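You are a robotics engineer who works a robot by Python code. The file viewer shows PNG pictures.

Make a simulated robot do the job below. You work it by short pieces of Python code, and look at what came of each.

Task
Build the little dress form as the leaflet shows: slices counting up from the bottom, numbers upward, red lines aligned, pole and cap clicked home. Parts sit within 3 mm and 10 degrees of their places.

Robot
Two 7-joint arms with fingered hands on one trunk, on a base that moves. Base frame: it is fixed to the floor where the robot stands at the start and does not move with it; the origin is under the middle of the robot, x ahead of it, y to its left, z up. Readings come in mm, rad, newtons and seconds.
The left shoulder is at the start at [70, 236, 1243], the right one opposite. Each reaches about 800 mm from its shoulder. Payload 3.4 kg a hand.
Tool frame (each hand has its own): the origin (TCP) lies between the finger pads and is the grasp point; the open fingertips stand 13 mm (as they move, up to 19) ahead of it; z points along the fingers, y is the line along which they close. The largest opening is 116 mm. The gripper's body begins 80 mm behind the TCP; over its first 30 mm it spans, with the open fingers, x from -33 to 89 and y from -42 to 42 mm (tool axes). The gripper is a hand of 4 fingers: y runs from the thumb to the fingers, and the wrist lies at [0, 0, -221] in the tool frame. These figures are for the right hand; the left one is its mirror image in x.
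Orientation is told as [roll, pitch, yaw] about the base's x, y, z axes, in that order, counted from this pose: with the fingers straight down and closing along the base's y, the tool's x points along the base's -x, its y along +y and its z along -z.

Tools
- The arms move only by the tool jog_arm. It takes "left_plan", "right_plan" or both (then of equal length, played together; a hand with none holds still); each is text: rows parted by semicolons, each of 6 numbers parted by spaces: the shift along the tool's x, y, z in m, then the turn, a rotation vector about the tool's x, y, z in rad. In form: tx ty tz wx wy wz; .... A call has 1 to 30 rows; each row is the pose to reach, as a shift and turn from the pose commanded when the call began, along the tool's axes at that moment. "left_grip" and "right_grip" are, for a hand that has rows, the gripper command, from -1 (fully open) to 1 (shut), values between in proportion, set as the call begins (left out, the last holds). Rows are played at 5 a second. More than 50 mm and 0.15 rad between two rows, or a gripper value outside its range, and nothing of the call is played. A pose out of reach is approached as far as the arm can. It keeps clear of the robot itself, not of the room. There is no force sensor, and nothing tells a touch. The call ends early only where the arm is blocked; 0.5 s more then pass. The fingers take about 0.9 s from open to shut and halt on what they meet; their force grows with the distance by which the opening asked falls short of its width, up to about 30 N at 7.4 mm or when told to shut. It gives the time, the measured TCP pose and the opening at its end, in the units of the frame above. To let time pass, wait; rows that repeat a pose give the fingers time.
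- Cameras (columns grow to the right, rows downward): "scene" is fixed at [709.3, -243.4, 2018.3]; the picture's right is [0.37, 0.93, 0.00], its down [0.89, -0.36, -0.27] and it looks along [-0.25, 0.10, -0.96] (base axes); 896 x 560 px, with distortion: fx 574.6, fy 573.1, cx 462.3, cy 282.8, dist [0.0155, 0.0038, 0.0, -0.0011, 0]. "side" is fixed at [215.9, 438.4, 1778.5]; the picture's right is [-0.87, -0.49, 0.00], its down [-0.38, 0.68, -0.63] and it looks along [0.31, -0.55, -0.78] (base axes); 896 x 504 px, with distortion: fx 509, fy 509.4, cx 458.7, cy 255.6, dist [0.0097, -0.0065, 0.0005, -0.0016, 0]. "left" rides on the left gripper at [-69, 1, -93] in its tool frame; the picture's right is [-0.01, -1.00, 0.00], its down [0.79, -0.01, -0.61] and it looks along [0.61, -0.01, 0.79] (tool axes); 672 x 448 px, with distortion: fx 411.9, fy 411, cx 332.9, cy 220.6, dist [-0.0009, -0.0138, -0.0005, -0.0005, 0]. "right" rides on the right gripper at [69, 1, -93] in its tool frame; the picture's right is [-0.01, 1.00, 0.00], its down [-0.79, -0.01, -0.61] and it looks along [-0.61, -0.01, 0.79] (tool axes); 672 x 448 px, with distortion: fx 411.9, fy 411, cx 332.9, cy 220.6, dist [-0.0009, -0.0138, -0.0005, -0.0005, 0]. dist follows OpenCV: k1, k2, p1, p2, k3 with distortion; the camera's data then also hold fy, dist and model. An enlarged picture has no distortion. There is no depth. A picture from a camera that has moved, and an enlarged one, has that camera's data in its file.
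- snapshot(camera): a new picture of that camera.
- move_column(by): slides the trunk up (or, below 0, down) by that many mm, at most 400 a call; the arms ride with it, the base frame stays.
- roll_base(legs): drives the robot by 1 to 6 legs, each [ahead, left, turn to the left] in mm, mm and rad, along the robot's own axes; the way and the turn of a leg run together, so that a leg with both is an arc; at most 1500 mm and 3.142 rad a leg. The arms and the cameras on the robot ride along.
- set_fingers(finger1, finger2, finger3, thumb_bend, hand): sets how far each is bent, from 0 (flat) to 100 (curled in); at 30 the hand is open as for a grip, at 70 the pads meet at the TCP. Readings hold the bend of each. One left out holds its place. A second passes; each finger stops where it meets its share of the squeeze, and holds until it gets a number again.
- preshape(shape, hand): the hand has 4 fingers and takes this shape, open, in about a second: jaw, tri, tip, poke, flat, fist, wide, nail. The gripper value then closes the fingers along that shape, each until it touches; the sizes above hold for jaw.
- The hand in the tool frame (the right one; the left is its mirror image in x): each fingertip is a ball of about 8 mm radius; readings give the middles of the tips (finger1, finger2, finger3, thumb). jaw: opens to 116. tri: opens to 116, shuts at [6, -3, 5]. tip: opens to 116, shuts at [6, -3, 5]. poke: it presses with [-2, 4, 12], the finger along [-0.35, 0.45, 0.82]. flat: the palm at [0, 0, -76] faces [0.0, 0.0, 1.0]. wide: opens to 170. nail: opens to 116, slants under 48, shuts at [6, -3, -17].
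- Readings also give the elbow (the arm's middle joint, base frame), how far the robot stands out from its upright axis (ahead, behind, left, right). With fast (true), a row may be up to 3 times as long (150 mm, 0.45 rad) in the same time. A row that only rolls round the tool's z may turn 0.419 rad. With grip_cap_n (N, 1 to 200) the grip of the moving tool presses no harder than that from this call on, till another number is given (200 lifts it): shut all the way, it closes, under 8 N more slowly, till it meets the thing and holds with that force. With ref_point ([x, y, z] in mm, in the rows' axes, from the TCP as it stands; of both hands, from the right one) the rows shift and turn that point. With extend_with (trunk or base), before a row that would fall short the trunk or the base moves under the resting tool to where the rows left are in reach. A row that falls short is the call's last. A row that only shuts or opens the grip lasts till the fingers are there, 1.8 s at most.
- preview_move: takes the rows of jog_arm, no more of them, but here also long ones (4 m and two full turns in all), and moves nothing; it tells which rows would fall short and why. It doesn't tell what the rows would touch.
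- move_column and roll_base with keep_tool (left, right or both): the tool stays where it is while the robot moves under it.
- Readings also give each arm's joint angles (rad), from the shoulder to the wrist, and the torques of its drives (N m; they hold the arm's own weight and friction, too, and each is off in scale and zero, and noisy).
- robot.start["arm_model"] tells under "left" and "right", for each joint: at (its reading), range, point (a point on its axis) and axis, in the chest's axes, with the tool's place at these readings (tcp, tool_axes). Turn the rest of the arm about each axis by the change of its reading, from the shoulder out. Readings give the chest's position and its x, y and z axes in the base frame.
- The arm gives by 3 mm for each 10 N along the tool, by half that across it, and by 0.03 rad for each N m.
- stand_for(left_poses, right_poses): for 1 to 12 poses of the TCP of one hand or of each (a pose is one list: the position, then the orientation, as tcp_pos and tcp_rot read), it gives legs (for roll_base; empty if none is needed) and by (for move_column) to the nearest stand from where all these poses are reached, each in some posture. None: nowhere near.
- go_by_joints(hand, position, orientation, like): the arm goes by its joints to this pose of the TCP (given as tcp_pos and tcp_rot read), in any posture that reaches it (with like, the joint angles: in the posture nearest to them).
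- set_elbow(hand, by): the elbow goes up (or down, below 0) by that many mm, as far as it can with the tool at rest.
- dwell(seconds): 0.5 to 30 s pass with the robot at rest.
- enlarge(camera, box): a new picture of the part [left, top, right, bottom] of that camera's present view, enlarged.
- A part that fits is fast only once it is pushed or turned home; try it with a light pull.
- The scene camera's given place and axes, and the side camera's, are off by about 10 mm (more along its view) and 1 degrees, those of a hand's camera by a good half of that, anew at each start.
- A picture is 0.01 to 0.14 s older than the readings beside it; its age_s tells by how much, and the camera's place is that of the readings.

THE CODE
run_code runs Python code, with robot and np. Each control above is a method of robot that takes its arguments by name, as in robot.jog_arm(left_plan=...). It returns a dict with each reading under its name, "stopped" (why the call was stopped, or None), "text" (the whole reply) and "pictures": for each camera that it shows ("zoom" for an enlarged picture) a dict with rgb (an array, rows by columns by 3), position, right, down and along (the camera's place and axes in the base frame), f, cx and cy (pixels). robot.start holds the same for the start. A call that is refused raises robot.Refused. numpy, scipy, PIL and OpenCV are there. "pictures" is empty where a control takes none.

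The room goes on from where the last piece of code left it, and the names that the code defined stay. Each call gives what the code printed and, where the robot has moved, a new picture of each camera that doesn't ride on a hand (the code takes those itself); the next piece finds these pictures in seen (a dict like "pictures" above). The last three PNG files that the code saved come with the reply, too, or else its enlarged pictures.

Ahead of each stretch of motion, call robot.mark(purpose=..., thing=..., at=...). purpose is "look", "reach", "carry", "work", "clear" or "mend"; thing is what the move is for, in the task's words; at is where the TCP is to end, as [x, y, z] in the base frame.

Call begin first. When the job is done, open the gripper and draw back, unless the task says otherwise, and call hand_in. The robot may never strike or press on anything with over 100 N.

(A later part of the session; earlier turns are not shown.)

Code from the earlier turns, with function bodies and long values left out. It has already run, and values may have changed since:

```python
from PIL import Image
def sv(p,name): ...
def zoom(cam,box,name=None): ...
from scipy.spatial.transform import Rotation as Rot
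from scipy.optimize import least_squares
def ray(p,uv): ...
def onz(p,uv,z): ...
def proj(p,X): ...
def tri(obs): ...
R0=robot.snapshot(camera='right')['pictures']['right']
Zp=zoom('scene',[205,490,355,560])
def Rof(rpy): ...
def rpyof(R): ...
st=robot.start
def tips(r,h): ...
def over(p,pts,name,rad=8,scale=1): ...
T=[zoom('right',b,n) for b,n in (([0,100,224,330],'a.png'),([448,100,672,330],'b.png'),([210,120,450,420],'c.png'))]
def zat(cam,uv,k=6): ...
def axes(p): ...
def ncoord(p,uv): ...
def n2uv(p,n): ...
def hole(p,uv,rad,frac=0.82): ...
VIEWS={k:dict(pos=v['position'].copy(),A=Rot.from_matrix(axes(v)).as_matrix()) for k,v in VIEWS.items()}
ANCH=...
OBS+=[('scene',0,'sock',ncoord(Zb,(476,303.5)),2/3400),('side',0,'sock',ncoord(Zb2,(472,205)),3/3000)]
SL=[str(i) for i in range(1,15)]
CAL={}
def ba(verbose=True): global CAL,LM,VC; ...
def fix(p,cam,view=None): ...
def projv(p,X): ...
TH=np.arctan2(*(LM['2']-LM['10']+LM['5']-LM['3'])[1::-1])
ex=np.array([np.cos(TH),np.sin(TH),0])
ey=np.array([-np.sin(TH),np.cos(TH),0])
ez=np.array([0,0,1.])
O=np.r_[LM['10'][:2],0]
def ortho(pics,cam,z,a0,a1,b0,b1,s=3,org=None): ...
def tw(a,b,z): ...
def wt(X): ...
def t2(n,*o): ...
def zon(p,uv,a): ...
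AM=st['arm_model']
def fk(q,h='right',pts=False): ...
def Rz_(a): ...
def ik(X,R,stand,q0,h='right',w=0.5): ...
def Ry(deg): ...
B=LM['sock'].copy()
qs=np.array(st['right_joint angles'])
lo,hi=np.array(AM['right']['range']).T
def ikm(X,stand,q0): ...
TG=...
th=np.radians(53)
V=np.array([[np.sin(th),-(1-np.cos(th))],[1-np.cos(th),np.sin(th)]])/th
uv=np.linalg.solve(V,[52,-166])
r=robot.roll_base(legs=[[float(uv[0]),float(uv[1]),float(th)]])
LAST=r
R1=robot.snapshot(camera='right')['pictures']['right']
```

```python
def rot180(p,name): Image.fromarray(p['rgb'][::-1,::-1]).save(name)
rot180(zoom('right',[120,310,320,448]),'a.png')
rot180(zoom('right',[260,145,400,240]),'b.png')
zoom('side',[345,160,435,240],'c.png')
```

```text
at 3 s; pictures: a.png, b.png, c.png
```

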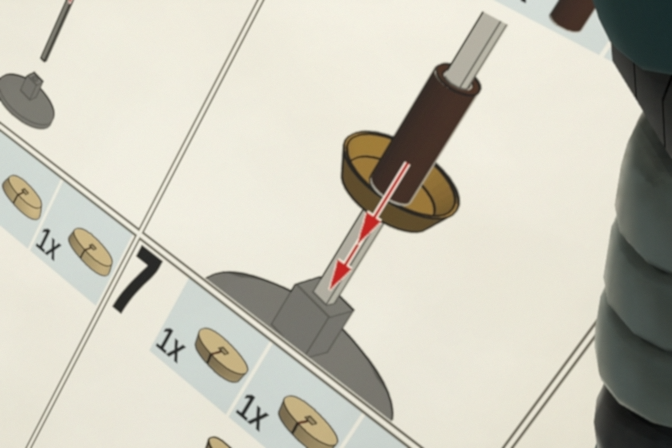

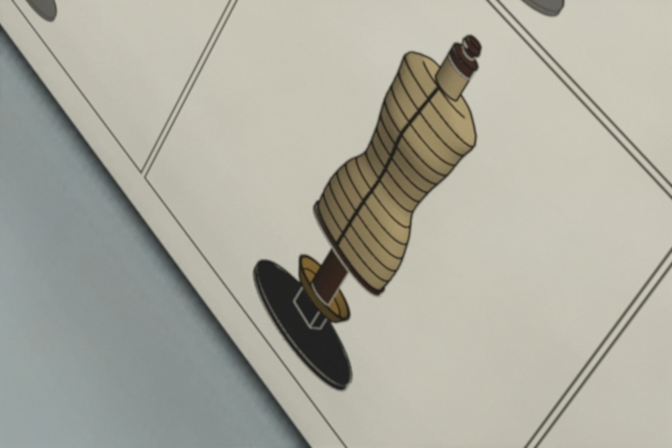

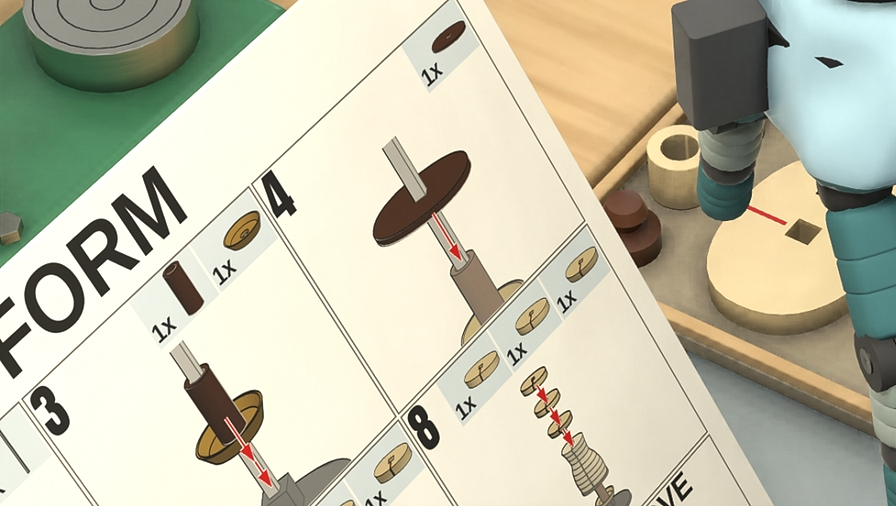

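```python
from scipy.spatial.transform import Slerp
from scipy.interpolate import CubicSpline,PchipInterpolator
def meas(r,h='right'): return np.array(r[h+'_tcp_pos'],float),Rof(r[h+'_tcp_rot'])
CMD={h:meas(LAST,h) for h in ('left','right')}
def rows(poses,h='right',start=None):
    p0,R0_=start or CMD[h]
    return '; '.join(' '.join('%.5f'%v for v in np.r_[R0_.T@(p-p0)/1000,Rot.from_matrix(R0_.T@R).as_rotvec()]) for p,R in poses)
def ang(A,B_): return np.linalg.norm(Rot.from_matrix(A.T@B_).as_rotvec())
def resample(dense,vmax=46,wmax=0.14,v0=12,v1=8,acc=14,n=None):
    P=np.array([d[0] for d in dense]);Rs=Rot.from_matrix(np.array([d[1] for d in dense]))
    ds=np.maximum(np.linalg.norm(np.diff(P,axis=0),axis=1),(Rs[:-1].inv()*Rs[1:]).magnitude()*vmax/wmax)+1e-6
    s=np.r_[0,np.cumsum(ds)];L=s[-1];sm=(s[1:]+s[:-1])/2
    v=np.minimum(vmax,np.minimum(np.sqrt((v0*.6)**2+2*acc*sm),np.sqrt((v1*.6)**2+2*acc*(L-sm))))
    t=np.r_[0,np.cumsum(ds/v)];N=n or max(1,int(np.ceil(t[-1])))
    tt=np.minimum(np.linspace(0,t[-1],N+1)[1:],t[-1]);Rr=Slerp(t,Rs)(tt).as_matrix()
    return [(np.array([np.interp(a,t,P[:,i]) for i in range(3)]),Rr[k]) for k,a in enumerate(tt)]
def line(a,b,m=60):
    sl=Slerp([0,1],Rot.from_matrix(np.array([a[1],b[1]])))
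    return [(a[0]+(b[0]-a[0])*u,sl(u).as_matrix()) for u in np.linspace(0,1,m)]
def rounded(W,rad):
    W=[np.array(w,float) for w in W];out=[W[0]]
    rad=[rad]*(len(W)-2) if np.isscalar(rad) else rad
    for i in range(1,len(W)-1):
        a,b,c=W[i-1],W[i],W[i+1];la,lc=np.linalg.norm(a-b),np.linalg.norm(c-b)
        ra=min(rad[i-1],la*(0.5 if i>1 else 1));rc=min(rad[i-1],lc*(0.5 if i<len(W)-2 else 1))
        p,q=b+(a-b)/la*ra,b+(c-b)/lc*rc
        out+= [(1-u)**2*p+2*u*(1-u)*b+u*u*q for u in np.linspace(0,1,25)]
    out=np.array(out+[W[-1]]);s=np.r_[0,np.cumsum(np.linalg.norm(np.diff(out,axis=0),axis=1)+1e-9)]
    ss=np.linspace(0,s[-1],400)
    return np.stack([np.interp(ss,s,out[:,i]) for i in range(3)],1),ss
def curve(W,rad,Ra,rv,s0=0,s1=0):
    """path through W; the world rotation vector rv is spread between s0 mm after the start and s1 mm before the end"""
    P,s=rounded(W,rad);u=np.clip((s-s0)/(s[-1]-s0-s1),0,1);u=0.6*u+0.4*(3*u*u-2*u**3)
    return [(p,Rot.from_rotvec(np.array(rv)*k).as_matrix()@Ra) for p,k in zip(P,u)]
def rvto(Ra,Rb): return Rot.from_matrix(Rb@Ra.T).as_rotvec()
def brief(r,h='right'):
    p,R=meas(r,h);print(h,'t',r['clock'],'stop',r['stopped'],'pos',p,'err',p-CMD[h][0],'rerr',np.degrees(rvto(CMD[h][1],R)),'open',r[h+'_opening'],'q',np.array(r[h+'_joint angles']),'chest z',r['chest position'][2])
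def play(poses,grip=None,left=None,**kw):
    global LAST
    i=0
    while i<len(poses):
        ch=poses[i:i+30];a=dict(right_plan=rows(ch))
        if left is not None: a['left_plan']=rows(left[i:i+30],'left')
        if grip is not None and i==0: a['right_grip']=float(grip)
        r=robot.jog_arm(**a,**kw);LAST=r;CMD['right']=ch[-1]
        if left is not None: CMD['left']=left[i:i+30][-1]
        brief(r);i+=30
        if r['stopped'] or np.linalg.norm(meas(r)[0]-ch[-1][0])>8: print(r['text']);raise RuntimeError('short')
    return r
def gv(w): return 1-2*w/116
def standof(r): c=r['chest position'];a=r['chest axes'];return (c[0],c[1],np.arctan2(a[0][1],a[0][0]),c[2])
def simq(poses,q0,stand,h='right',every=3):
    q=np.array(q0)
    for i,(p,R) in enumerate(poses):
        q,e,el=ik(p,R,stand,q,h,w=2)
        if i%every==0 or i==len(poses)-1: print(i,p.round(),q,round(e,1),el.round())
    return q
p0,Ra=CMD['right']
Ppre=tw(306,-240,955);Rp=Ry(-90)
path=resample(curve([p0,[650,-420,1080],Ppre+[0,0,60],Ppre],80,Ra,rvto(Ra,Rp),0,30))
pit=np.radians(50)
zl=np.cos(pit)*ex-np.sin(pit)*ez;xl=np.sin(pit)*ex+np.cos(pit)*ez;Rl=np.stack([xl,np.cross(zl,xl),zl],1)
Pl=np.r_[B[:2],1091]-265*ex+69*xl+90*zl;print(Pl,rpyof(Rl))
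pl,Rla=CMD['left'];print(np.degrees(rvto(Rla,Rl)))
lpath=resample(line((pl,Rla),(Pl,Rl)),n=len(path));print(len(path),len(resample(line((pl,Rla),(Pl,Rl)))))
print(robot.preview_move(right_plan=rows(path),left_plan=rows(lpath,'left'))['text'])
stand=standof(LAST);print(stand)
q=simq(path,LAST['right_joint angles'],stand)
ql=simq(lpath,LAST['left_joint angles'],stand,'left',6)
```

```text
[ 344.39  268.44 1066.41] [0.   0.7  3.09]
[-43.59 -21.06 117.44]
22 19
every row is in reach
left fingertips at the last pose, as now bent (base frame): [[328.0, 203.0, 1051.0], [358.0, 202.0, 1075.0], [364.0, 333.0, 1076.0], [335.0, 335.0, 1051.0]]
right fingertips at the last pose, as now bent (base frame): [[795.0, -551.0, 951.0], [793.0, -589.0, 951.0], [661.0, -582.0, 951.0], [663.0, -545.0, 951.0]]
(57.2, -164.5, np.float64(0.9441763155073745), 1243.3)
0 [ 530. -118. 1128.] [ 0.6   1.88 -0.32  2.27 -1.18  1.63  2.19] 0.0 [ 488. -418. 1321.]
3 [ 561. -197. 1116.] [ 0.83  2.24 -0.74  2.28 -1.11  1.44  2.15] 0.0 [ 412. -461. 1363.]
6 [ 591. -271. 1104.] [ 0.88  2.41 -0.97  2.19 -1.11  1.36  2.24] 0.0 [ 369. -474. 1376.]
9 [ 617. -338. 1093.] [ 0.87  2.48 -1.13  2.05 -1.1   1.3   2.39] 0.0 [ 354. -475. 1383.]
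12 [ 645. -403. 1080.] [ 0.84  2.47 -1.27  1.85 -1.07  1.26  2.57] 0.0 [ 360. -474. 1382.]
15 [ 676. -469. 1058.] [ 0.81  2.37 -1.39  1.57 -1.02  1.22  2.74] 0.0 [ 385. -472. 1369.]
18 [ 715. -541. 1017.] [ 0.83  2.13 -1.55  1.12 -0.93  1.22  2.87] 0.0 [ 433. -465. 1326.]
21 [ 729. -566.  955.] [ 0.94  1.94 -1.8   0.85 -0.81  1.16  2.85] 0.0 [ 466. -453. 1281.]
0 [ 269.  187. 1127.] [ 1.6   0.4  -1.28  1.77 -1.47  1.85 -0.15] 0.0 [  -7.  289. 1260.]
6 [ 290.  210. 1110.] [ 1.5   0.5  -1.24  1.72 -1.46  1.67  0.27] 0.0 [ -34.  297. 1234.]
12 [ 314.  236. 1091.] [ 1.37  0.62 -1.2   1.77 -1.53  1.4   0.8 ] 0.0 [ -70.  301. 1207.]
18 [ 338.  262. 1072.] [ 1.26  0.7  -1.2   1.86 -1.76  1.14  1.48] 0.0 [ -94.  298. 1183.]
21 [ 344.  268. 1066.] [ 1.23  0.71 -1.2   1.88 -1.86  1.09  1.7 ] 0.0 [ -96.  296. 1177.]
at 3 s; pictures: scene, side
```

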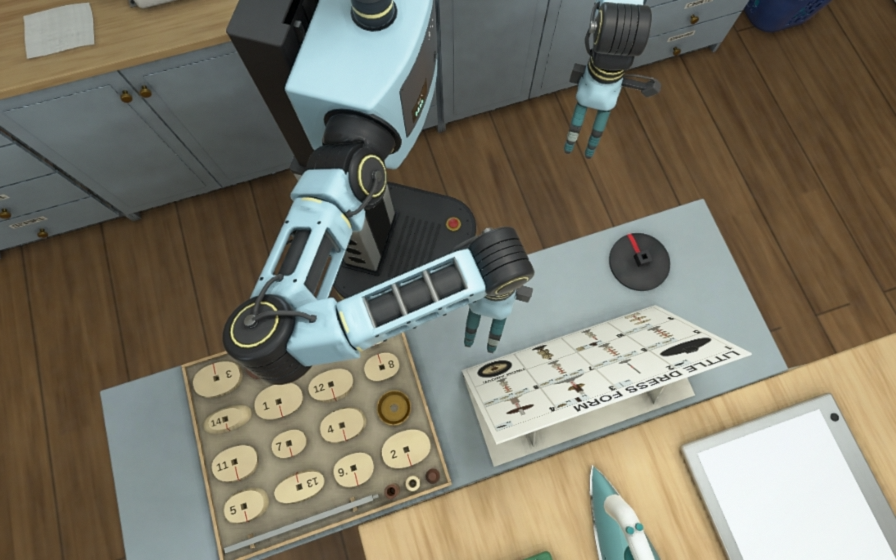

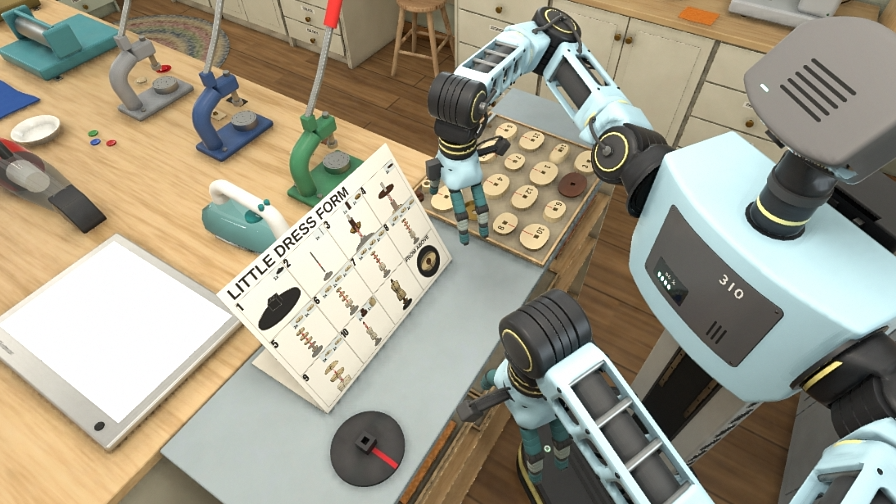

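```python
Rins=np.stack([ez,ex,ey],1);print(np.linalg.det(Rins))
Pins=np.r_[B[:2],1050]-5*ey
carry=resample(curve([tw(306,-240,908),tw(306,-240,1030),[600,-380,1110],[490,-100,1110],[490,150,1090],Pins],[70,150,150,80],Rp,rvto(Rp,Rins),40,120))
print(len(carry))
q2=simq(carry,q,stand,every=2)
pv=path[1::3]+[path[-1]]+carry[::2]+[carry[-1]]
print(len(pv));print(robot.preview_move(right_plan=rows(pv))['text'])
```

```text
0.9999999999999999
25
0 [ 729. -566.  922.] [ 1.    1.86 -1.96  0.8  -0.72  1.09  2.81] 0.0 [ 476. -446. 1263.]
2 [ 727. -564.  988.] [ 0.91  1.99 -1.71  0.85 -0.8   1.25  2.83] 0.0 [ 458. -457. 1293.]
4 [ 694. -516. 1051.] [ 0.87  2.25 -1.54  1.19 -0.77  1.31  2.94] 0.0 [ 407. -475. 1340.]
6 [ 647. -446. 1080.] [ 0.84  2.48 -1.5   1.55 -0.6   1.25  2.99] 0.0 [ 355. -478. 1378.]
8 [ 604. -371. 1100.] [ 0.84  2.56 -1.48  1.75 -0.41  1.22  2.99] 21.2 [ 337. -477. 1388.]
10 [ 566. -290. 1109.] [ 0.88  2.56 -1.49  1.94 -0.26  1.11  2.99] 42.9 [ 333. -482. 1380.]
12 [ 533. -208. 1110.] [ 0.98  2.56 -1.52  2.22 -0.17  0.88  2.99] 41.9 [ 326. -492. 1363.]
14 [ 508. -122. 1108.] [ 1.01  2.56 -1.57  2.5   0.06  0.59  2.8 ] 13.0 [ 323. -496. 1356.]
16 [ 493.  -34. 1104.] [ 1.38  2.26 -1.85  2.5  -0.05  0.34  2.82] 20.3 [ 383. -504. 1266.]
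18 [ 490.   55. 1098.] [ 2.06  2.04 -2.51  2.49 -0.14 -0.    2.76] 0.0 [ 442. -463. 1173.]
20 [ 491.  143. 1086.] [ 2.23  1.76 -2.56  2.42 -0.17 -0.13  2.99] 71.6 [ 499. -418. 1203.]
22 [ 496.  222. 1063.] [ 0.31  0.89 -0.68  1.98 -0.54 -0.16  2.99] 0.2 [ 496. -303. 1074.]
24 [ 498.  256. 1050.] [ 0.41  0.78 -0.75  1.83 -0.55 -0.13  2.97] 0.0 [ 492. -270. 1062.]
22
right hand would fall short: row 13, 14, 15, 16, 17, 18, 19, 20, 21, 22 (row 13: joint 2, 7 at its end (1 is at the shoulder); short by 52.0 mm and 0.14 rad; another posture of the arm reaches the last pose; with extend_with the robot looks for a place from which the rows are in reach)
right fingertips at the last pose, as now bent (base frame): [[564.0, 258.0, 1070.0], [564.0, 258.0, 1032.0], [432.0, 264.0, 1032.0], [432.0, 264.0, 1070.0]]
at 3 s; pictures: scene, side
```

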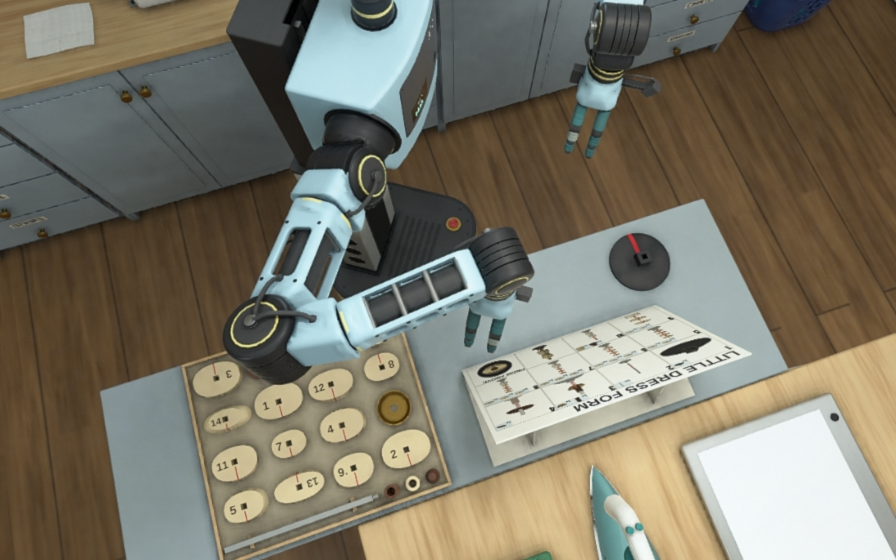

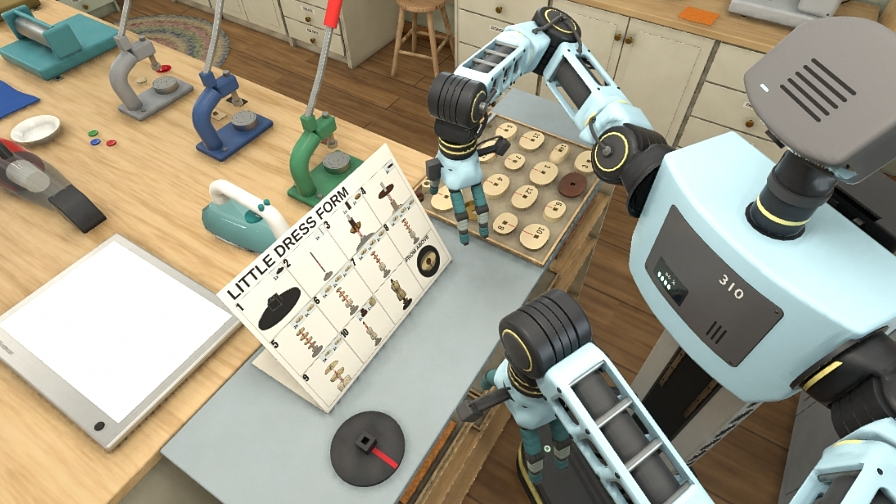

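```python
def wcurve(W,rad,Ra,rv,s0,s1):
    return [(p+221*R[:,2],R) for p,R in curve(W,rad,Ra,rv,s0,s1)]
def leaf_clear(X):
    a,b,z=wt(X).T
    a0,z0,a1,z1=136.,886.,287.,1146.
    u=np.clip(((a-a0)*(a1-a0)+(z-z0)*(z1-z0))/((a1-a0)**2+(z1-z0)**2),0,1)
    d=np.hypot(a-a0-u*(a1-a0),z-z0-u*(z1-z0));db=np.maximum(0,np.maximum(135-b,b-570))
    return np.hypot(d,db)
print(wt(np.array([[745.8,238.6,1146.8],[723,-188,1140],[596,247,891],[577.6,-173.5,887]])))
Pg=tw(306,-240,908)
def mkcarry(Pg,Pins):
    w0=Pg+221*ez;w1=Pins-221*ey
    return resample(wcurve([w0,w0+[0,0,70],[640,-520,1190],[590,-300,1130],[520,-80,1090],w1],[50,100,120,80],Rp,rvto(Rp,Rins),45,380))
carry=mkcarry(Pg,Pins);print(len(carry))
q2=simq(carry,q,stand,every=2)
for p,R in carry[::2]:
    pts=np.array([p+R@v for v in ([-115,0,5],[170,0,5],[0,0,0],[89,0,-100],[-60,0,-120],[0,0,-221])]);print(p.round(),leaf_clear(pts).min().round(),pts[:,2].min().round())
pv=path[1::3]+[path[-1]]+carry[::2]+[carry[-1]]
print(len(pv));print(robot.preview_move(right_plan=rows(pv))['text'])
```

```text
[[ 284.94  564.92 1146.8 ]
 [ 282.38  137.72 1140.  ]
 [ 134.91  566.21  891.  ]
 [ 136.46  145.31  887.  ]]
24
0 [ 729. -566.  922.] [ 1.    1.86 -1.96  0.8  -0.72  1.09  2.81] 0.0 [ 476. -447. 1264.]
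2 [ 711. -537.  971.] [ 0.92  2.07 -1.73  1.07 -0.79  1.15  2.9 ] 0.0 [ 441. -467. 1305.]
4 [ 670. -458.  983.] [ 0.99  2.27 -1.72  1.42 -0.69  1.11  2.95] 0.0 [ 395. -487. 1324.]
6 [ 647. -372.  998.] [ 1.1   2.35 -1.72  1.64 -0.57  1.08  2.98] 0.0 [ 369. -499. 1319.]
8 [ 634. -288. 1027.] [ 1.23  2.39 -1.75  1.8  -0.43  1.03  2.99] 0.0 [ 355. -508. 1300.]
10 [ 625. -211. 1065.] [ 1.38  2.39 -1.79  1.93 -0.28  0.96  2.98] 0.0 [ 350. -514. 1271.]
12 [ 614. -143. 1110.] [ 1.58  2.37 -1.89  2.05 -0.14  0.86  2.92] 0.0 [ 354. -514. 1234.]
14 [ 594.  -66. 1129.] [ 1.78  2.28 -2.07  2.17 -0.04  0.65  2.81] 0.0 [ 379. -502. 1198.]
16 [ 569.   19. 1112.] [ 2.04  2.1  -2.38  2.23  0.02  0.35  2.67] 0.0 [ 429. -471. 1171.]
18 [ 542.  104. 1096.] [ 2.03  1.59 -2.56  2.2   1.48  0.43  1.35] 0.1 [ 520. -392. 1227.]
20 [ 518.  187. 1073.] [ 1.81  1.1  -2.44  2.04  1.95  0.72  1.09] 0.0 [ 560. -272. 1256.]
22 [ 501.  245. 1054.] [ 1.69  0.85 -2.35  1.87  2.09  0.8   1.07] 0.0 [ 558. -201. 1247.]
23 [ 498.  256. 1050.] [ 1.67  0.81 -2.33  1.83  2.11  0.8   1.07] 0.0 [ 556. -190. 1245.]
[ 729. -566.  922.] 244.0 917.0
[ 711. -537.  971.] 195.0 956.0
[ 670. -458.  983.] 108.0 940.0
[ 647. -372.  998.] 52.0 931.0
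[ 634. -288. 1027.] 80.0 937.0
[ 625. -211. 1065.] 54.0 959.0
[ 614. -143. 1110.] 25.0 996.0
[ 594.  -66. 1129.] 54.0 1014.0
[ 569.   19. 1112.] 71.0 997.0
[ 542.  104. 1096.] 89.0 981.0
[ 518.  187. 1073.] 103.0 958.0
[ 501.  245. 1054.] 109.0 939.0
21
every row is in reach
right fingertips at the last pose, as now bent (base frame): [[564.0, 258.0, 1070.0], [564.0, 258.0, 1032.0], [432.0, 264.0, 1032.0], [432.0, 264.0, 1070.0]]
at 3 s; pictures: scene, side
```

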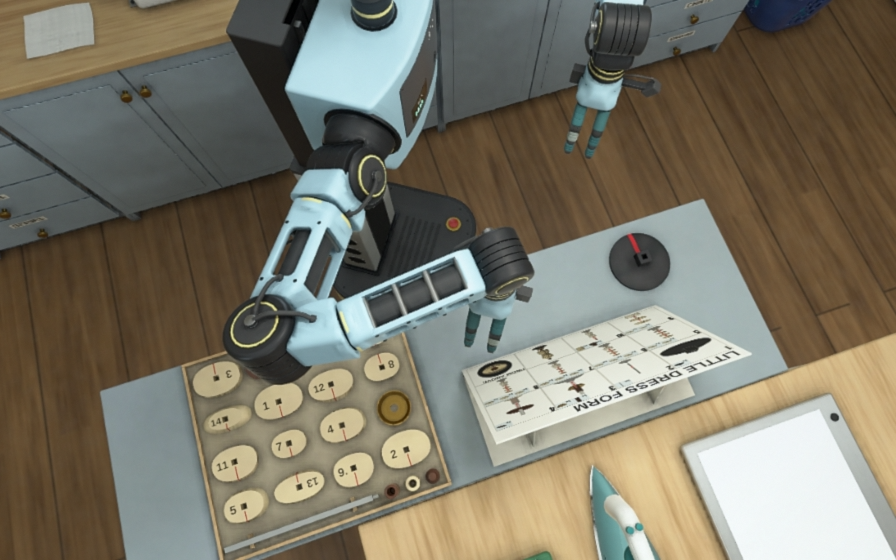

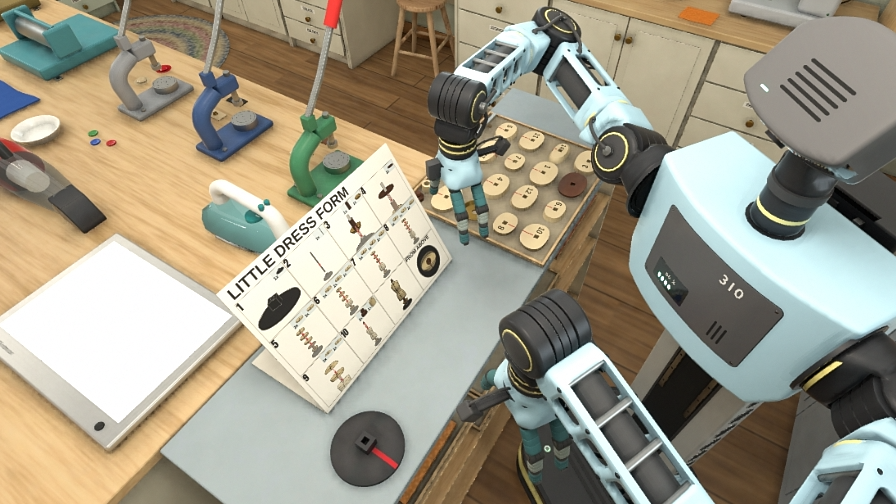

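```python
Ppre=tw(306,-240,940)
path=resample(curve([p0,[650,-420,1080],Ppre+[0,0,70],Ppre],80,Ra,rvto(Ra,Rp),0,30))
lpath=resample(line((pl,Rla),(Pl,Rl)),n=len(path))
robot.mark(purpose='reach',thing='pole',at=[float(v) for v in Ppre])
r=play(path,grip=gv(18),left=lpath);brief(r,'left');print(r['right_fingertips'],r['right_bend'],r['right_elbow'],list(r['pictures']))
R2=robot.snapshot(camera='right')['pictures']['right'];sv(R2,'a.png')
L1=robot.snapshot(camera='left')['pictures']['left'];sv(L1,'b.png')
zoom('side',[410,60,560,190],'c.png')
```

```text
right t 8.9 stop None pos [ 728.1 -566.5  939.4] err [-0.59 -0.09 -0.6 ] rerr [-0.06 -0.05  0.07] open 16.8 q [ 0.97  1.93 -1.85  0.86 -0.79  1.12  2.85] chest z 1243.1
left t 8.9 stop None pos [ 342.5  269.1 1065.7] err [-1.89  0.66 -0.71] rerr [0.09 0.12 0.06] open 115.8 q [ 1.28  0.73 -1.26  1.9  -1.83  1.06  1.71] chest z 1243.1
[[19.4, 16.9, 5.3], [-18.8, 16.0, 4.7], [-18.8, -16.9, 4.8], [18.8, -17.1, 4.9]] [64.0, 64.0, 64.0, 64.0] [468.4, -454.3, 1276.0] []
at 9 s; pictures: scene, side, a.png, b.png, c.png
```

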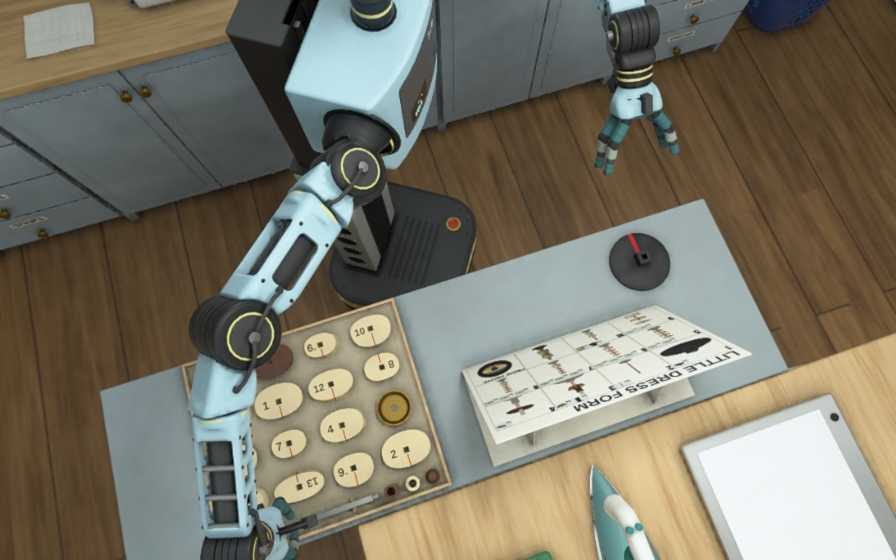

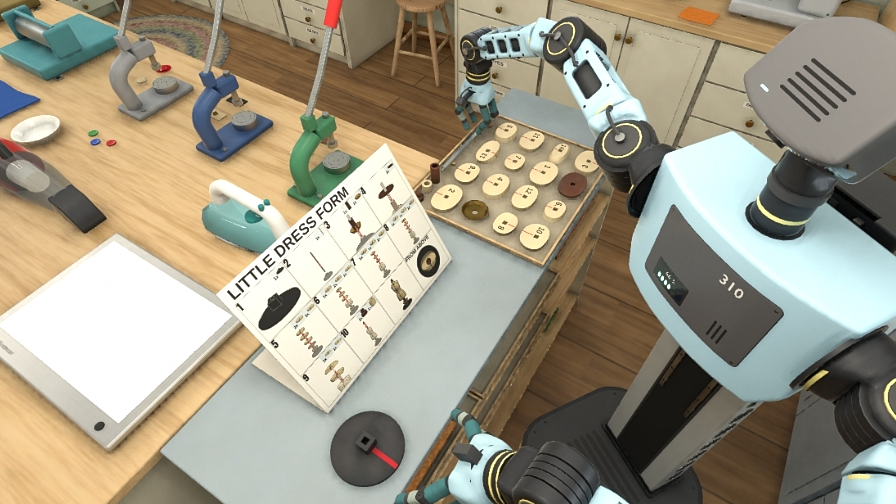

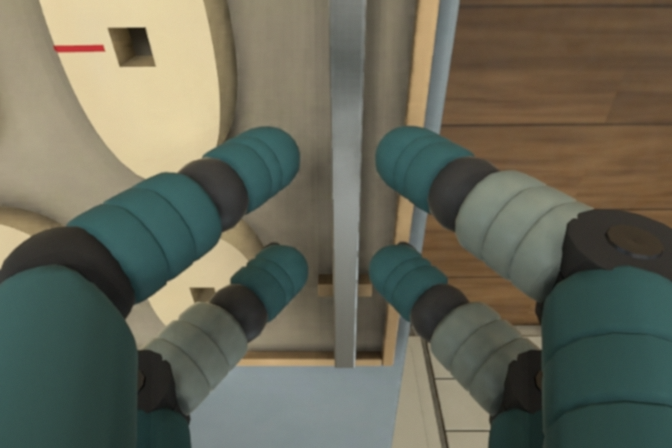

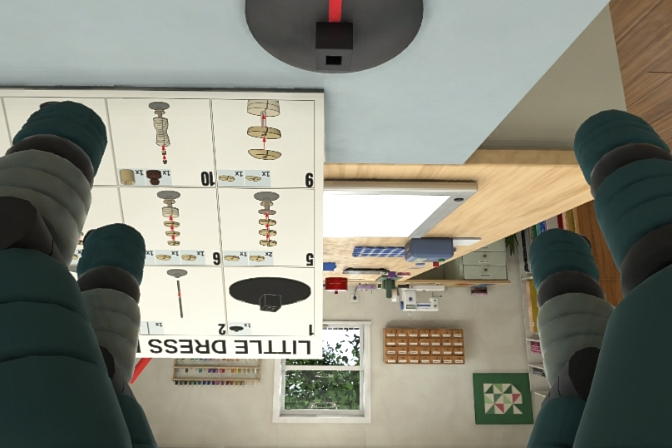

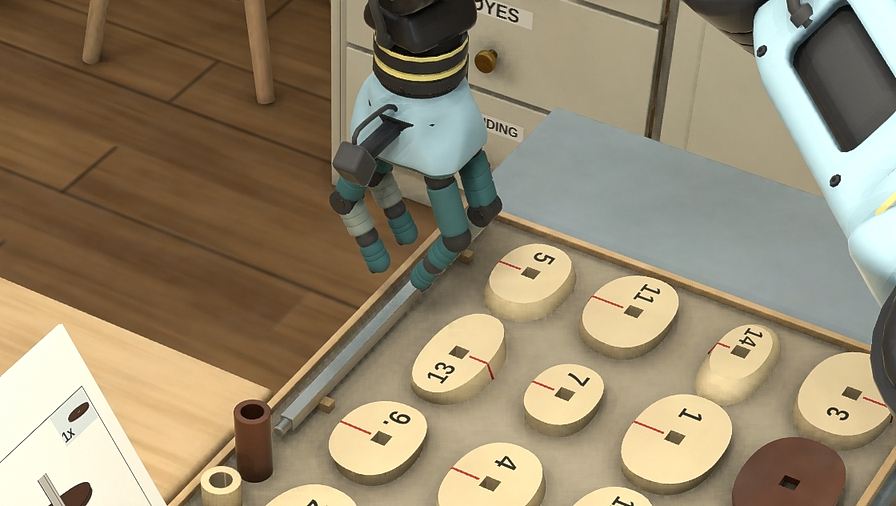

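```python
def addview(p,i): VIEWS[('right',i)]=dict(pos=p['position'].copy(),A=Rot.from_matrix(axes(p)).as_matrix())
C1=zoom('right',[200,110,480,320],'a.png');C2=zoom('right',[290,260,440,380],'b.png');C3=zoom('right',[60,0,200,90],'c.png')
print(R2['position'],meas(LAST)[0]+meas(LAST)[1]@[69,1,-93])
```

```text
[ 732.4 -498.4 1033.3] [ 732.2  -497.52 1032.33]
at 9 s; pictures: a.png, b.png, c.png
```

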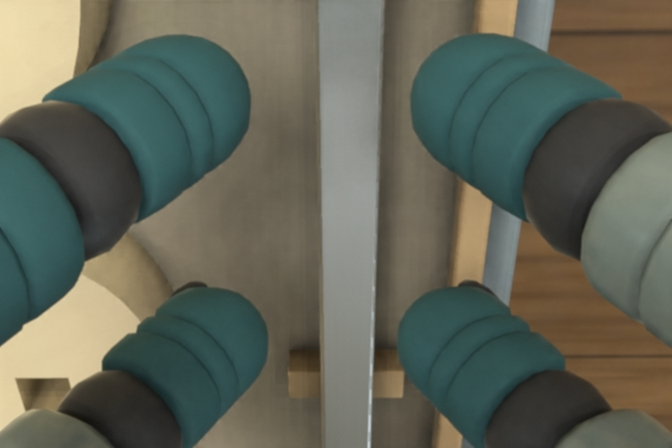

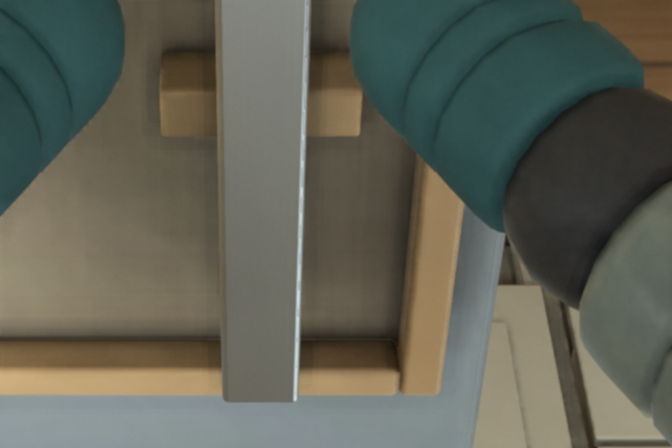

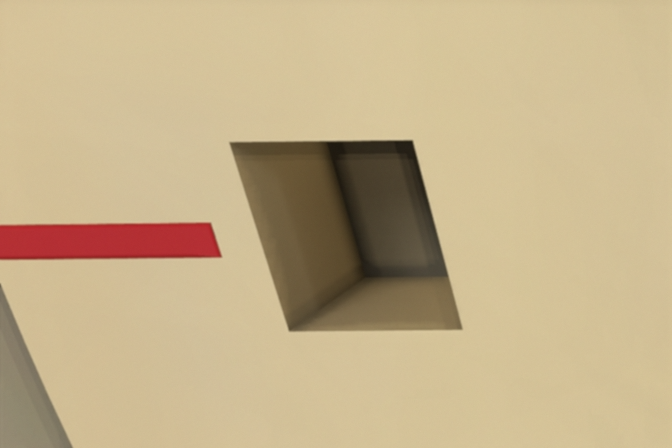

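```python
Mp=np.array([69.,1,-93])
As=[meas(a)[1].T@axes(b) for a,b in ((st,R0),(LAST,R2))]
MA=Rot.from_matrix(np.array(As)).mean().as_matrix();print(MA,[np.degrees(rvto(MA,a)) for a in As])
def fused(r,p):
    P,R=meas(r);Rc=Rot.from_matrix(axes(p)).as_matrix()@MA.T
    R=Rot.from_matrix(np.array([R,Rc])).mean().as_matrix()
    return (P+p['position']-R@Mp)/2,R
def addview(r,p,i):
    P,R=fused(r,p);VIEWS[('right',i)]=dict(pos=P+R@Mp,A=R@MA)
addview(st,R0,0);addview(LAST,R2,2)
def diagx(c):
    c=np.c_[np.array(c,float),np.ones(4)];x=np.cross(np.cross(c[0],c[2]),np.cross(c[1],c[3]));return x[:2]/x[2]
OBS+=[('right',2,'13',ncoord(C3,diagx([(230,142),(413,140),(462,329),(290,331)])),0.0006),
('right',2,'pe1',ncoord(C2,(224,401)),0.001),('right',2,'pe2',ncoord(C2,(298,400)),0.001),('scene',0,'pe1',ncoord(Zp,(116,421)),0.0005),('scene',0,'pe2',ncoord(Zp,(123,451)),0.0005),
('right',2,'bl1',ncoord(C2,(161,135)),0.001),('right',2,'bl2',ncoord(C2,(360,136)),0.001),('scene',0,'bl1',ncoord(Zp,(254,344)),0.0005),('scene',0,'bl2',ncoord(Zp,(273,424)),0.0005),
('right',2,'rc',ncoord(C2,(440,393)),0.001),('scene',0,'rc',ncoord(Zp,(102,537)),0.0006)]
ANCH=[a for a in ANCH if a[0]!='right']
TA=[([19,-16.6,5],ncoord(C1,(181,105)),0.005),([19,16.6,5],ncoord(C1,(481,103)),0.005),([-19,-16.6,5],ncoord(C1,(211,344)),0.004),([-19,16.6,5],ncoord(C1,(455,343)),0.004),
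([19,-66,5],ncoord(T[0],(160,130)),0.025),([-19,-66,5],ncoord(T[0],(258,338)),0.02),([19,66,5],ncoord(T[1],(538,120)),0.025),([-19,66,5],ncoord(T[1],(442,336)),0.02)]
VIEWS[('right','tool')]=dict(pos=Mp.copy(),A=MA.copy())
ANCH+=[('right','tool',np.array(X,float),n,s_) for X,n,s_ in TA]
import inspect
def ba(verbose=True):
    global CAL,LM,VC
    names=sorted({o[2] for o in OBS}); hv=[k for k in VIEWS if k[0]=='right' and k[1]!='tool']
    cams=['scene','side','right']
    def unpack(x):
        cal={c:x[6*i:6*i+6] for i,c in enumerate(cams)}; j=18
        vc={k:x[j+6*i:j+6*i+6] for i,k in enumerate(hv)}; j+=6*len(hv)
        lm={n:x[j+3*i:j+3*i+3] for i,n in enumerate(names)}
        return cal,vc,lm,x[-1]
    def pose(cal,vc,k):
        v=VIEWS[k];c=cal[k[0]]
        pos=v['pos']+v['A']@c[:3];A=v['A']@Rot.from_rotvec(c[3:]/1000).as_matrix()
        if k in vc: pos=pos+vc[k][:3];A=Rot.from_rotvec(vc[k][3:]/1000).as_matrix()@A
        return pos,A
    def res(x):
        cal,vc,lm,zs=unpack(x);P={k:pose(cal,vc,k) for k in VIEWS};r=[]
        for c,i,n,nc,s in OBS:
            pos,A=P[(c,i)];q=(lm[n]-pos)@A;r.append((q[:2]/q[2]-nc)/s)
        for c,i,X,nc,s in ANCH:
            pos,A=P[(c,i)];q=(X-pos)@A;r.append((q[:2]/q[2]-nc)/s)
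        for c in cams:
            k=0.6 if c=='right' else 1
            r.append(cal[c]/(k*np.array([8,8,14,12,12,12])))
        for k in hv: r.append(vc[k]/np.array([.6,.6,.6,1.5,1.5,1.5]))
        r.append(np.array([(lm[n][2]-zs)/0.1 for n in names if n in SL]))
        return np.concatenate(r)
    x0=[np.concatenate([CAL[c] for c in cams]),np.zeros(6*len(hv))]
    for n in names:
        if n in LM: x0.append(LM[n])
        else:
            o=[o for o in OBS if o[2]==n][0];v=VIEWS[(o[0],o[1])];d=v['A']@np.r_[o[3],1];x0.append(v['pos']+d*(900-v['pos'][2])/d[2])
    s=least_squares(res,np.concatenate(x0+[[900]]),loss='soft_l1',f_scale=2,x_scale='jac')
    CAL,VC,LM,zs=unpack(s.x)
    sd_=np.sqrt(np.diag(np.linalg.inv(s.jac.T@s.jac)))
    if verbose:
        for i,c in enumerate(cams): print(c,CAL[c],'+-',sd_[6*i:6*i+6])
        print('zs',zs,sd_[-1],'rms',np.sqrt(np.mean(s.fun[:2*len(OBS)]**2)),'anch',s.fun[2*len(OBS):2*len(OBS)+2*len(ANCH)])
        for k in hv: print(k,VC[k])
        for i,n in enumerate(names):
            j=18+6*len(hv)+3*i
            if n not in SL or n in('10','5'): print(n,LM[n],sd_[j:j+3])
    return s
s=ba()
def mount():
    c=CAL['right'];return Mp+MA@c[:3],MA@Rot.from_rotvec(c[3:]/1000).as_matrix()
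print(mount())
```

```text
[[-0.01 -0.79 -0.61]
 [ 1.   -0.01 -0.01]
 [ 0.   -0.61  0.79]] [array([-0.05, -0.04,  0.01]), array([ 0.05,  0.04, -0.01])]
scene [  3.45  -0.74 -11.91  14.51  11.72 -14.9 ] +- [4.15 4.36 2.36 4.04 3.89 1.62]
side [-2.58  2.98 -5.53 -2.81 -1.03 -1.54] +- [2.73 2.27 2.74 1.85 2.18 2.16]
right [-0.9  -3.67  9.38 10.35 -7.97 -3.81] +- [0.39 0.37 0.78 2.26 2.33 2.18]
zs 900.1965043562221 0.9160900701436926 rms 0.1838382195416742 anch [-0.49 -0.27 -0.6  -0.11  0.08 -0.56 -0.14  0.12  0.47  0.16 -0.02  0.25  0.17 -0.1   0.17 -0.03 -0.2  -0.17  0.92 -0.58 -0.51 -0.48  0.65  0.48 -0.84  0.67
  0.03 -0.72  0.05 -0.21  0.17 -0.48 -0.02 -0.17]
('right', 0) [-0.02 -0.08 -0.05 -0.36  0.5  -0.05]
('right', 2) [-0.1  -0.08  0.12 -0.11  0.1  -0.  ]
10 [ 435.54 -312.05  900.2 ] [0.57 0.54 0.92]
5 [ 666.46 -630.88  900.2 ] [0.7  0.86 0.92]
bl1 [ 715.53 -638.8   895.46] [0.71 1.24 1.37]
bl2 [ 739.47 -639.09  896.4 ] [0.72 1.28 1.4 ]
pe1 [ 721.08 -678.91  905.52] [0.75 1.24 1.23]
pe2 [ 730.66 -678.99  905.59] [0.76 1.26 1.24]
rc [ 750.97 -695.18  894.36] [0.81 1.4  1.35]
sock [498.31 262.04 917.83] [1.49 1.59 2.34]
(array([ 66.23,   0.07, -83.32]), array([[-0.01, -0.8 , -0.6 ],
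       [ 1.  , -0.  , -0.01],
       [ 0.01, -0.6 ,  0.8 ]]))
at 9 s; pictures: none, as the robot has not moved
```

```python
def upd():
    global TH,ex,ey,O
    TH=np.arctan2(*(LM['2']-LM['10']+LM['5']-LM['3'])[1::-1])
    ex=np.array([np.cos(TH),np.sin(TH),0]);ey=np.array([-np.sin(TH),np.cos(TH),0]);O=np.r_[LM['10'][:2],0]
upd();print(np.degrees(TH))
Pe=(LM['pe1']+LM['pe2'])/2
Pg=Pe+113*ey-0.5*ex;Pg[2]=906.7;Rp=Ry(-90)
Pc,Rc=fused(LAST,R2);Pc=Pc+VC[('right',2)][:3];bias=Pc-CMD['right'][0];print(Pg,bias,wt(Pg))
Pg=Pg-bias
robot.mark(purpose='reach',thing='pole',at=[float(v) for v in Pg])
path=resample(curve([CMD['right'][0],Pg+[0,0,15],Pg],10,CMD['right'][1],rvto(CMD['right'][1],Rp)),vmax=14,v1=4,acc=5)
r=play(path)
R3=robot.snapshot(camera='right')['pictures']['right'];sv(R3,'a.png')
r=play([CMD['right']],grip=1);print(r['right_fingertips'],r['right_bend'])
R4=robot.snapshot(camera='right')['pictures']['right'];sv(R4,'b.png')
zoom('side',[430,90,520,150],'c.png')
```

```text
-2.6143882571521337
[ 730.52 -566.04  906.7 ] [-0.6  -0.59 -0.  ] [ 306.26 -240.27  906.7 ]
right t 10.1 stop None pos [ 728.6 -567.2  907.1] err [-2.53 -1.75  0.4 ] rerr [ 0.    0.06 -0.03] open 16.8 q [ 1.03  1.83 -2.02  0.77 -0.68  1.07  2.79] chest z 1243.1
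right t 11.3 stop None pos [ 729.9 -566.6  907.9] err [-1.23 -1.15  1.2 ] rerr [-0.05  0.06 -0.03] open 6.7 q [ 1.03  1.83 -2.02  0.77 -0.68  1.07  2.8 ] chest z 1243.1
[[19.6, 11.0, 4.0], [-19.4, 10.2, 4.4], [-18.0, -8.7, 4.0], [19.3, -8.3, 2.4]] [68.0, 69.0, 70.0, 68.0]
at 11 s; pictures: scene, side, a.png, b.png, c.png
```

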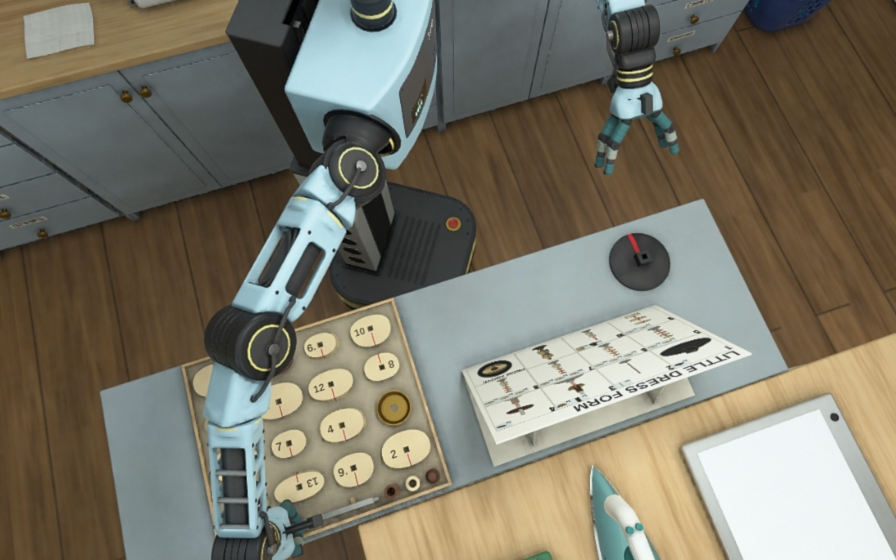

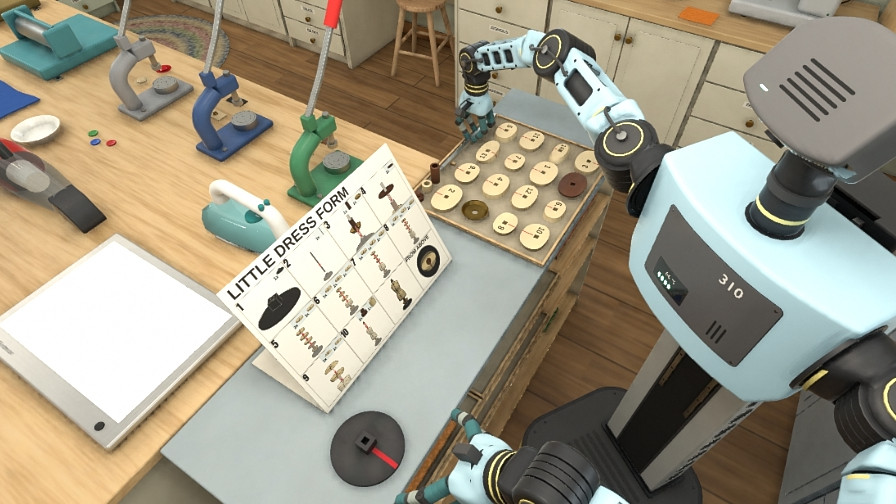

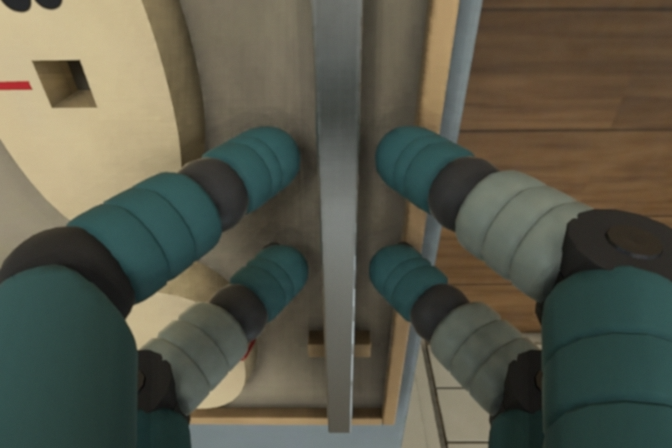

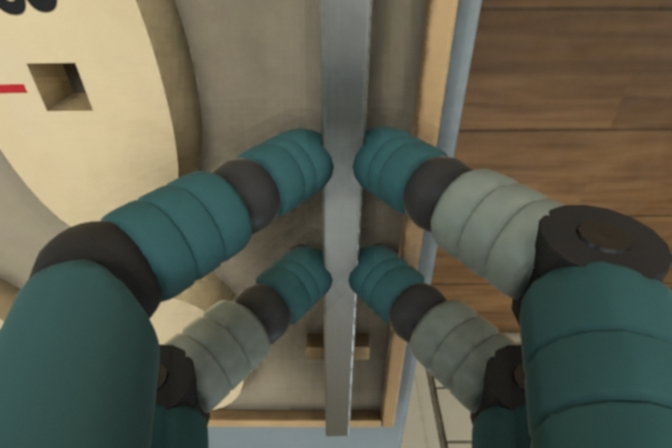

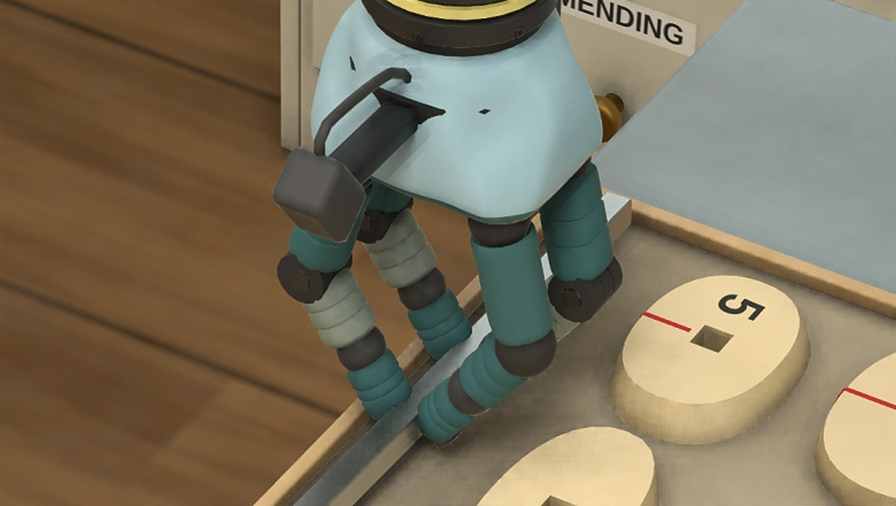

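```python
def edges(p,row,u0,u1,ch=None,band=4):
    """sub-pixel columns of the strongest steps in a row band"""
    g=p['rgb'][row-band:row+band+1,u0:u1].astype(float).mean(0)
    d=np.linalg.norm(np.diff(g,axis=0),axis=1) if ch is None else np.abs(np.diff(g@ch))
    out=[]
    for i in range(2,len(d)-2):
        if d[i]>=d[i-1] and d[i]>d[i+1] and d[i]>0.25*d.max():
            w=d[i-2:i+3];out.append((round(u0+0.5+i+(w*np.arange(-2,3)).sum()/w.sum(),2),round(d[i],1)))
    return out
def tray(p,uv):
    mp,ma=mount();n=np.atleast_2d(ncoord(p,uv));return mp,np.c_[n,np.ones(len(n))]@ma.T
E1=zoom('right',[280,60,400,140],'a.png');E2=zoom('right',[280,360,400,440],'b.png');E3=zoom('right',[10,45,130,125],'c.png')
for E,rw in ((E1,(20,200,330)),(E2,(50,200,380))):
    for row in rw: print(row,edges(E,row,150,560))
```

```text
20 [(np.float64(221.56), np.float64(23.6)), (np.float64(233.14), np.float64(9.5)), (np.float64(491.05), np.float64(18.0)), (np.float64(493.54), np.float64(28.9)), (np.float64(499.74), np.float64(20.9))]
200 [(np.float64(224.44), np.float64(30.7)), (np.float64(235.32), np.float64(10.5)), (np.float64(242.54), np.float64(11.1)), (np.float64(471.08), np.float64(8.9)), (np.float64(482.08), np.float64(12.1)), (np.float64(484.19), np.float64(18.9)), (np.float64(489.92), np.float64(15.5))]
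330 [(np.float64(226.48), np.float64(30.4)), (np.float64(237.52), np.float64(7.7)), (np.float64(243.64), np.float64(13.5)), (np.float64(474.99), np.float64(11.0)), (np.float64(477.19), np.float64(14.5)), (np.float64(482.72), np.float64(18.5))]
50 [(np.float64(249.47), np.float64(23.1)), (np.float64(396.41), np.float64(50.3)), (np.float64(398.83), np.float64(21.9)), (np.float64(403.78), np.float64(57.1))]
200 [(np.float64(389.12), np.float64(55.2)), (np.float64(395.83), np.float64(57.7))]
380 [(np.float64(255.39), np.float64(20.9)), (np.float64(380.35), np.float64(50.9)), (np.float64(386.06), np.float64(40.6))]
at 11 s; pictures: a.png, b.png, c.png
```

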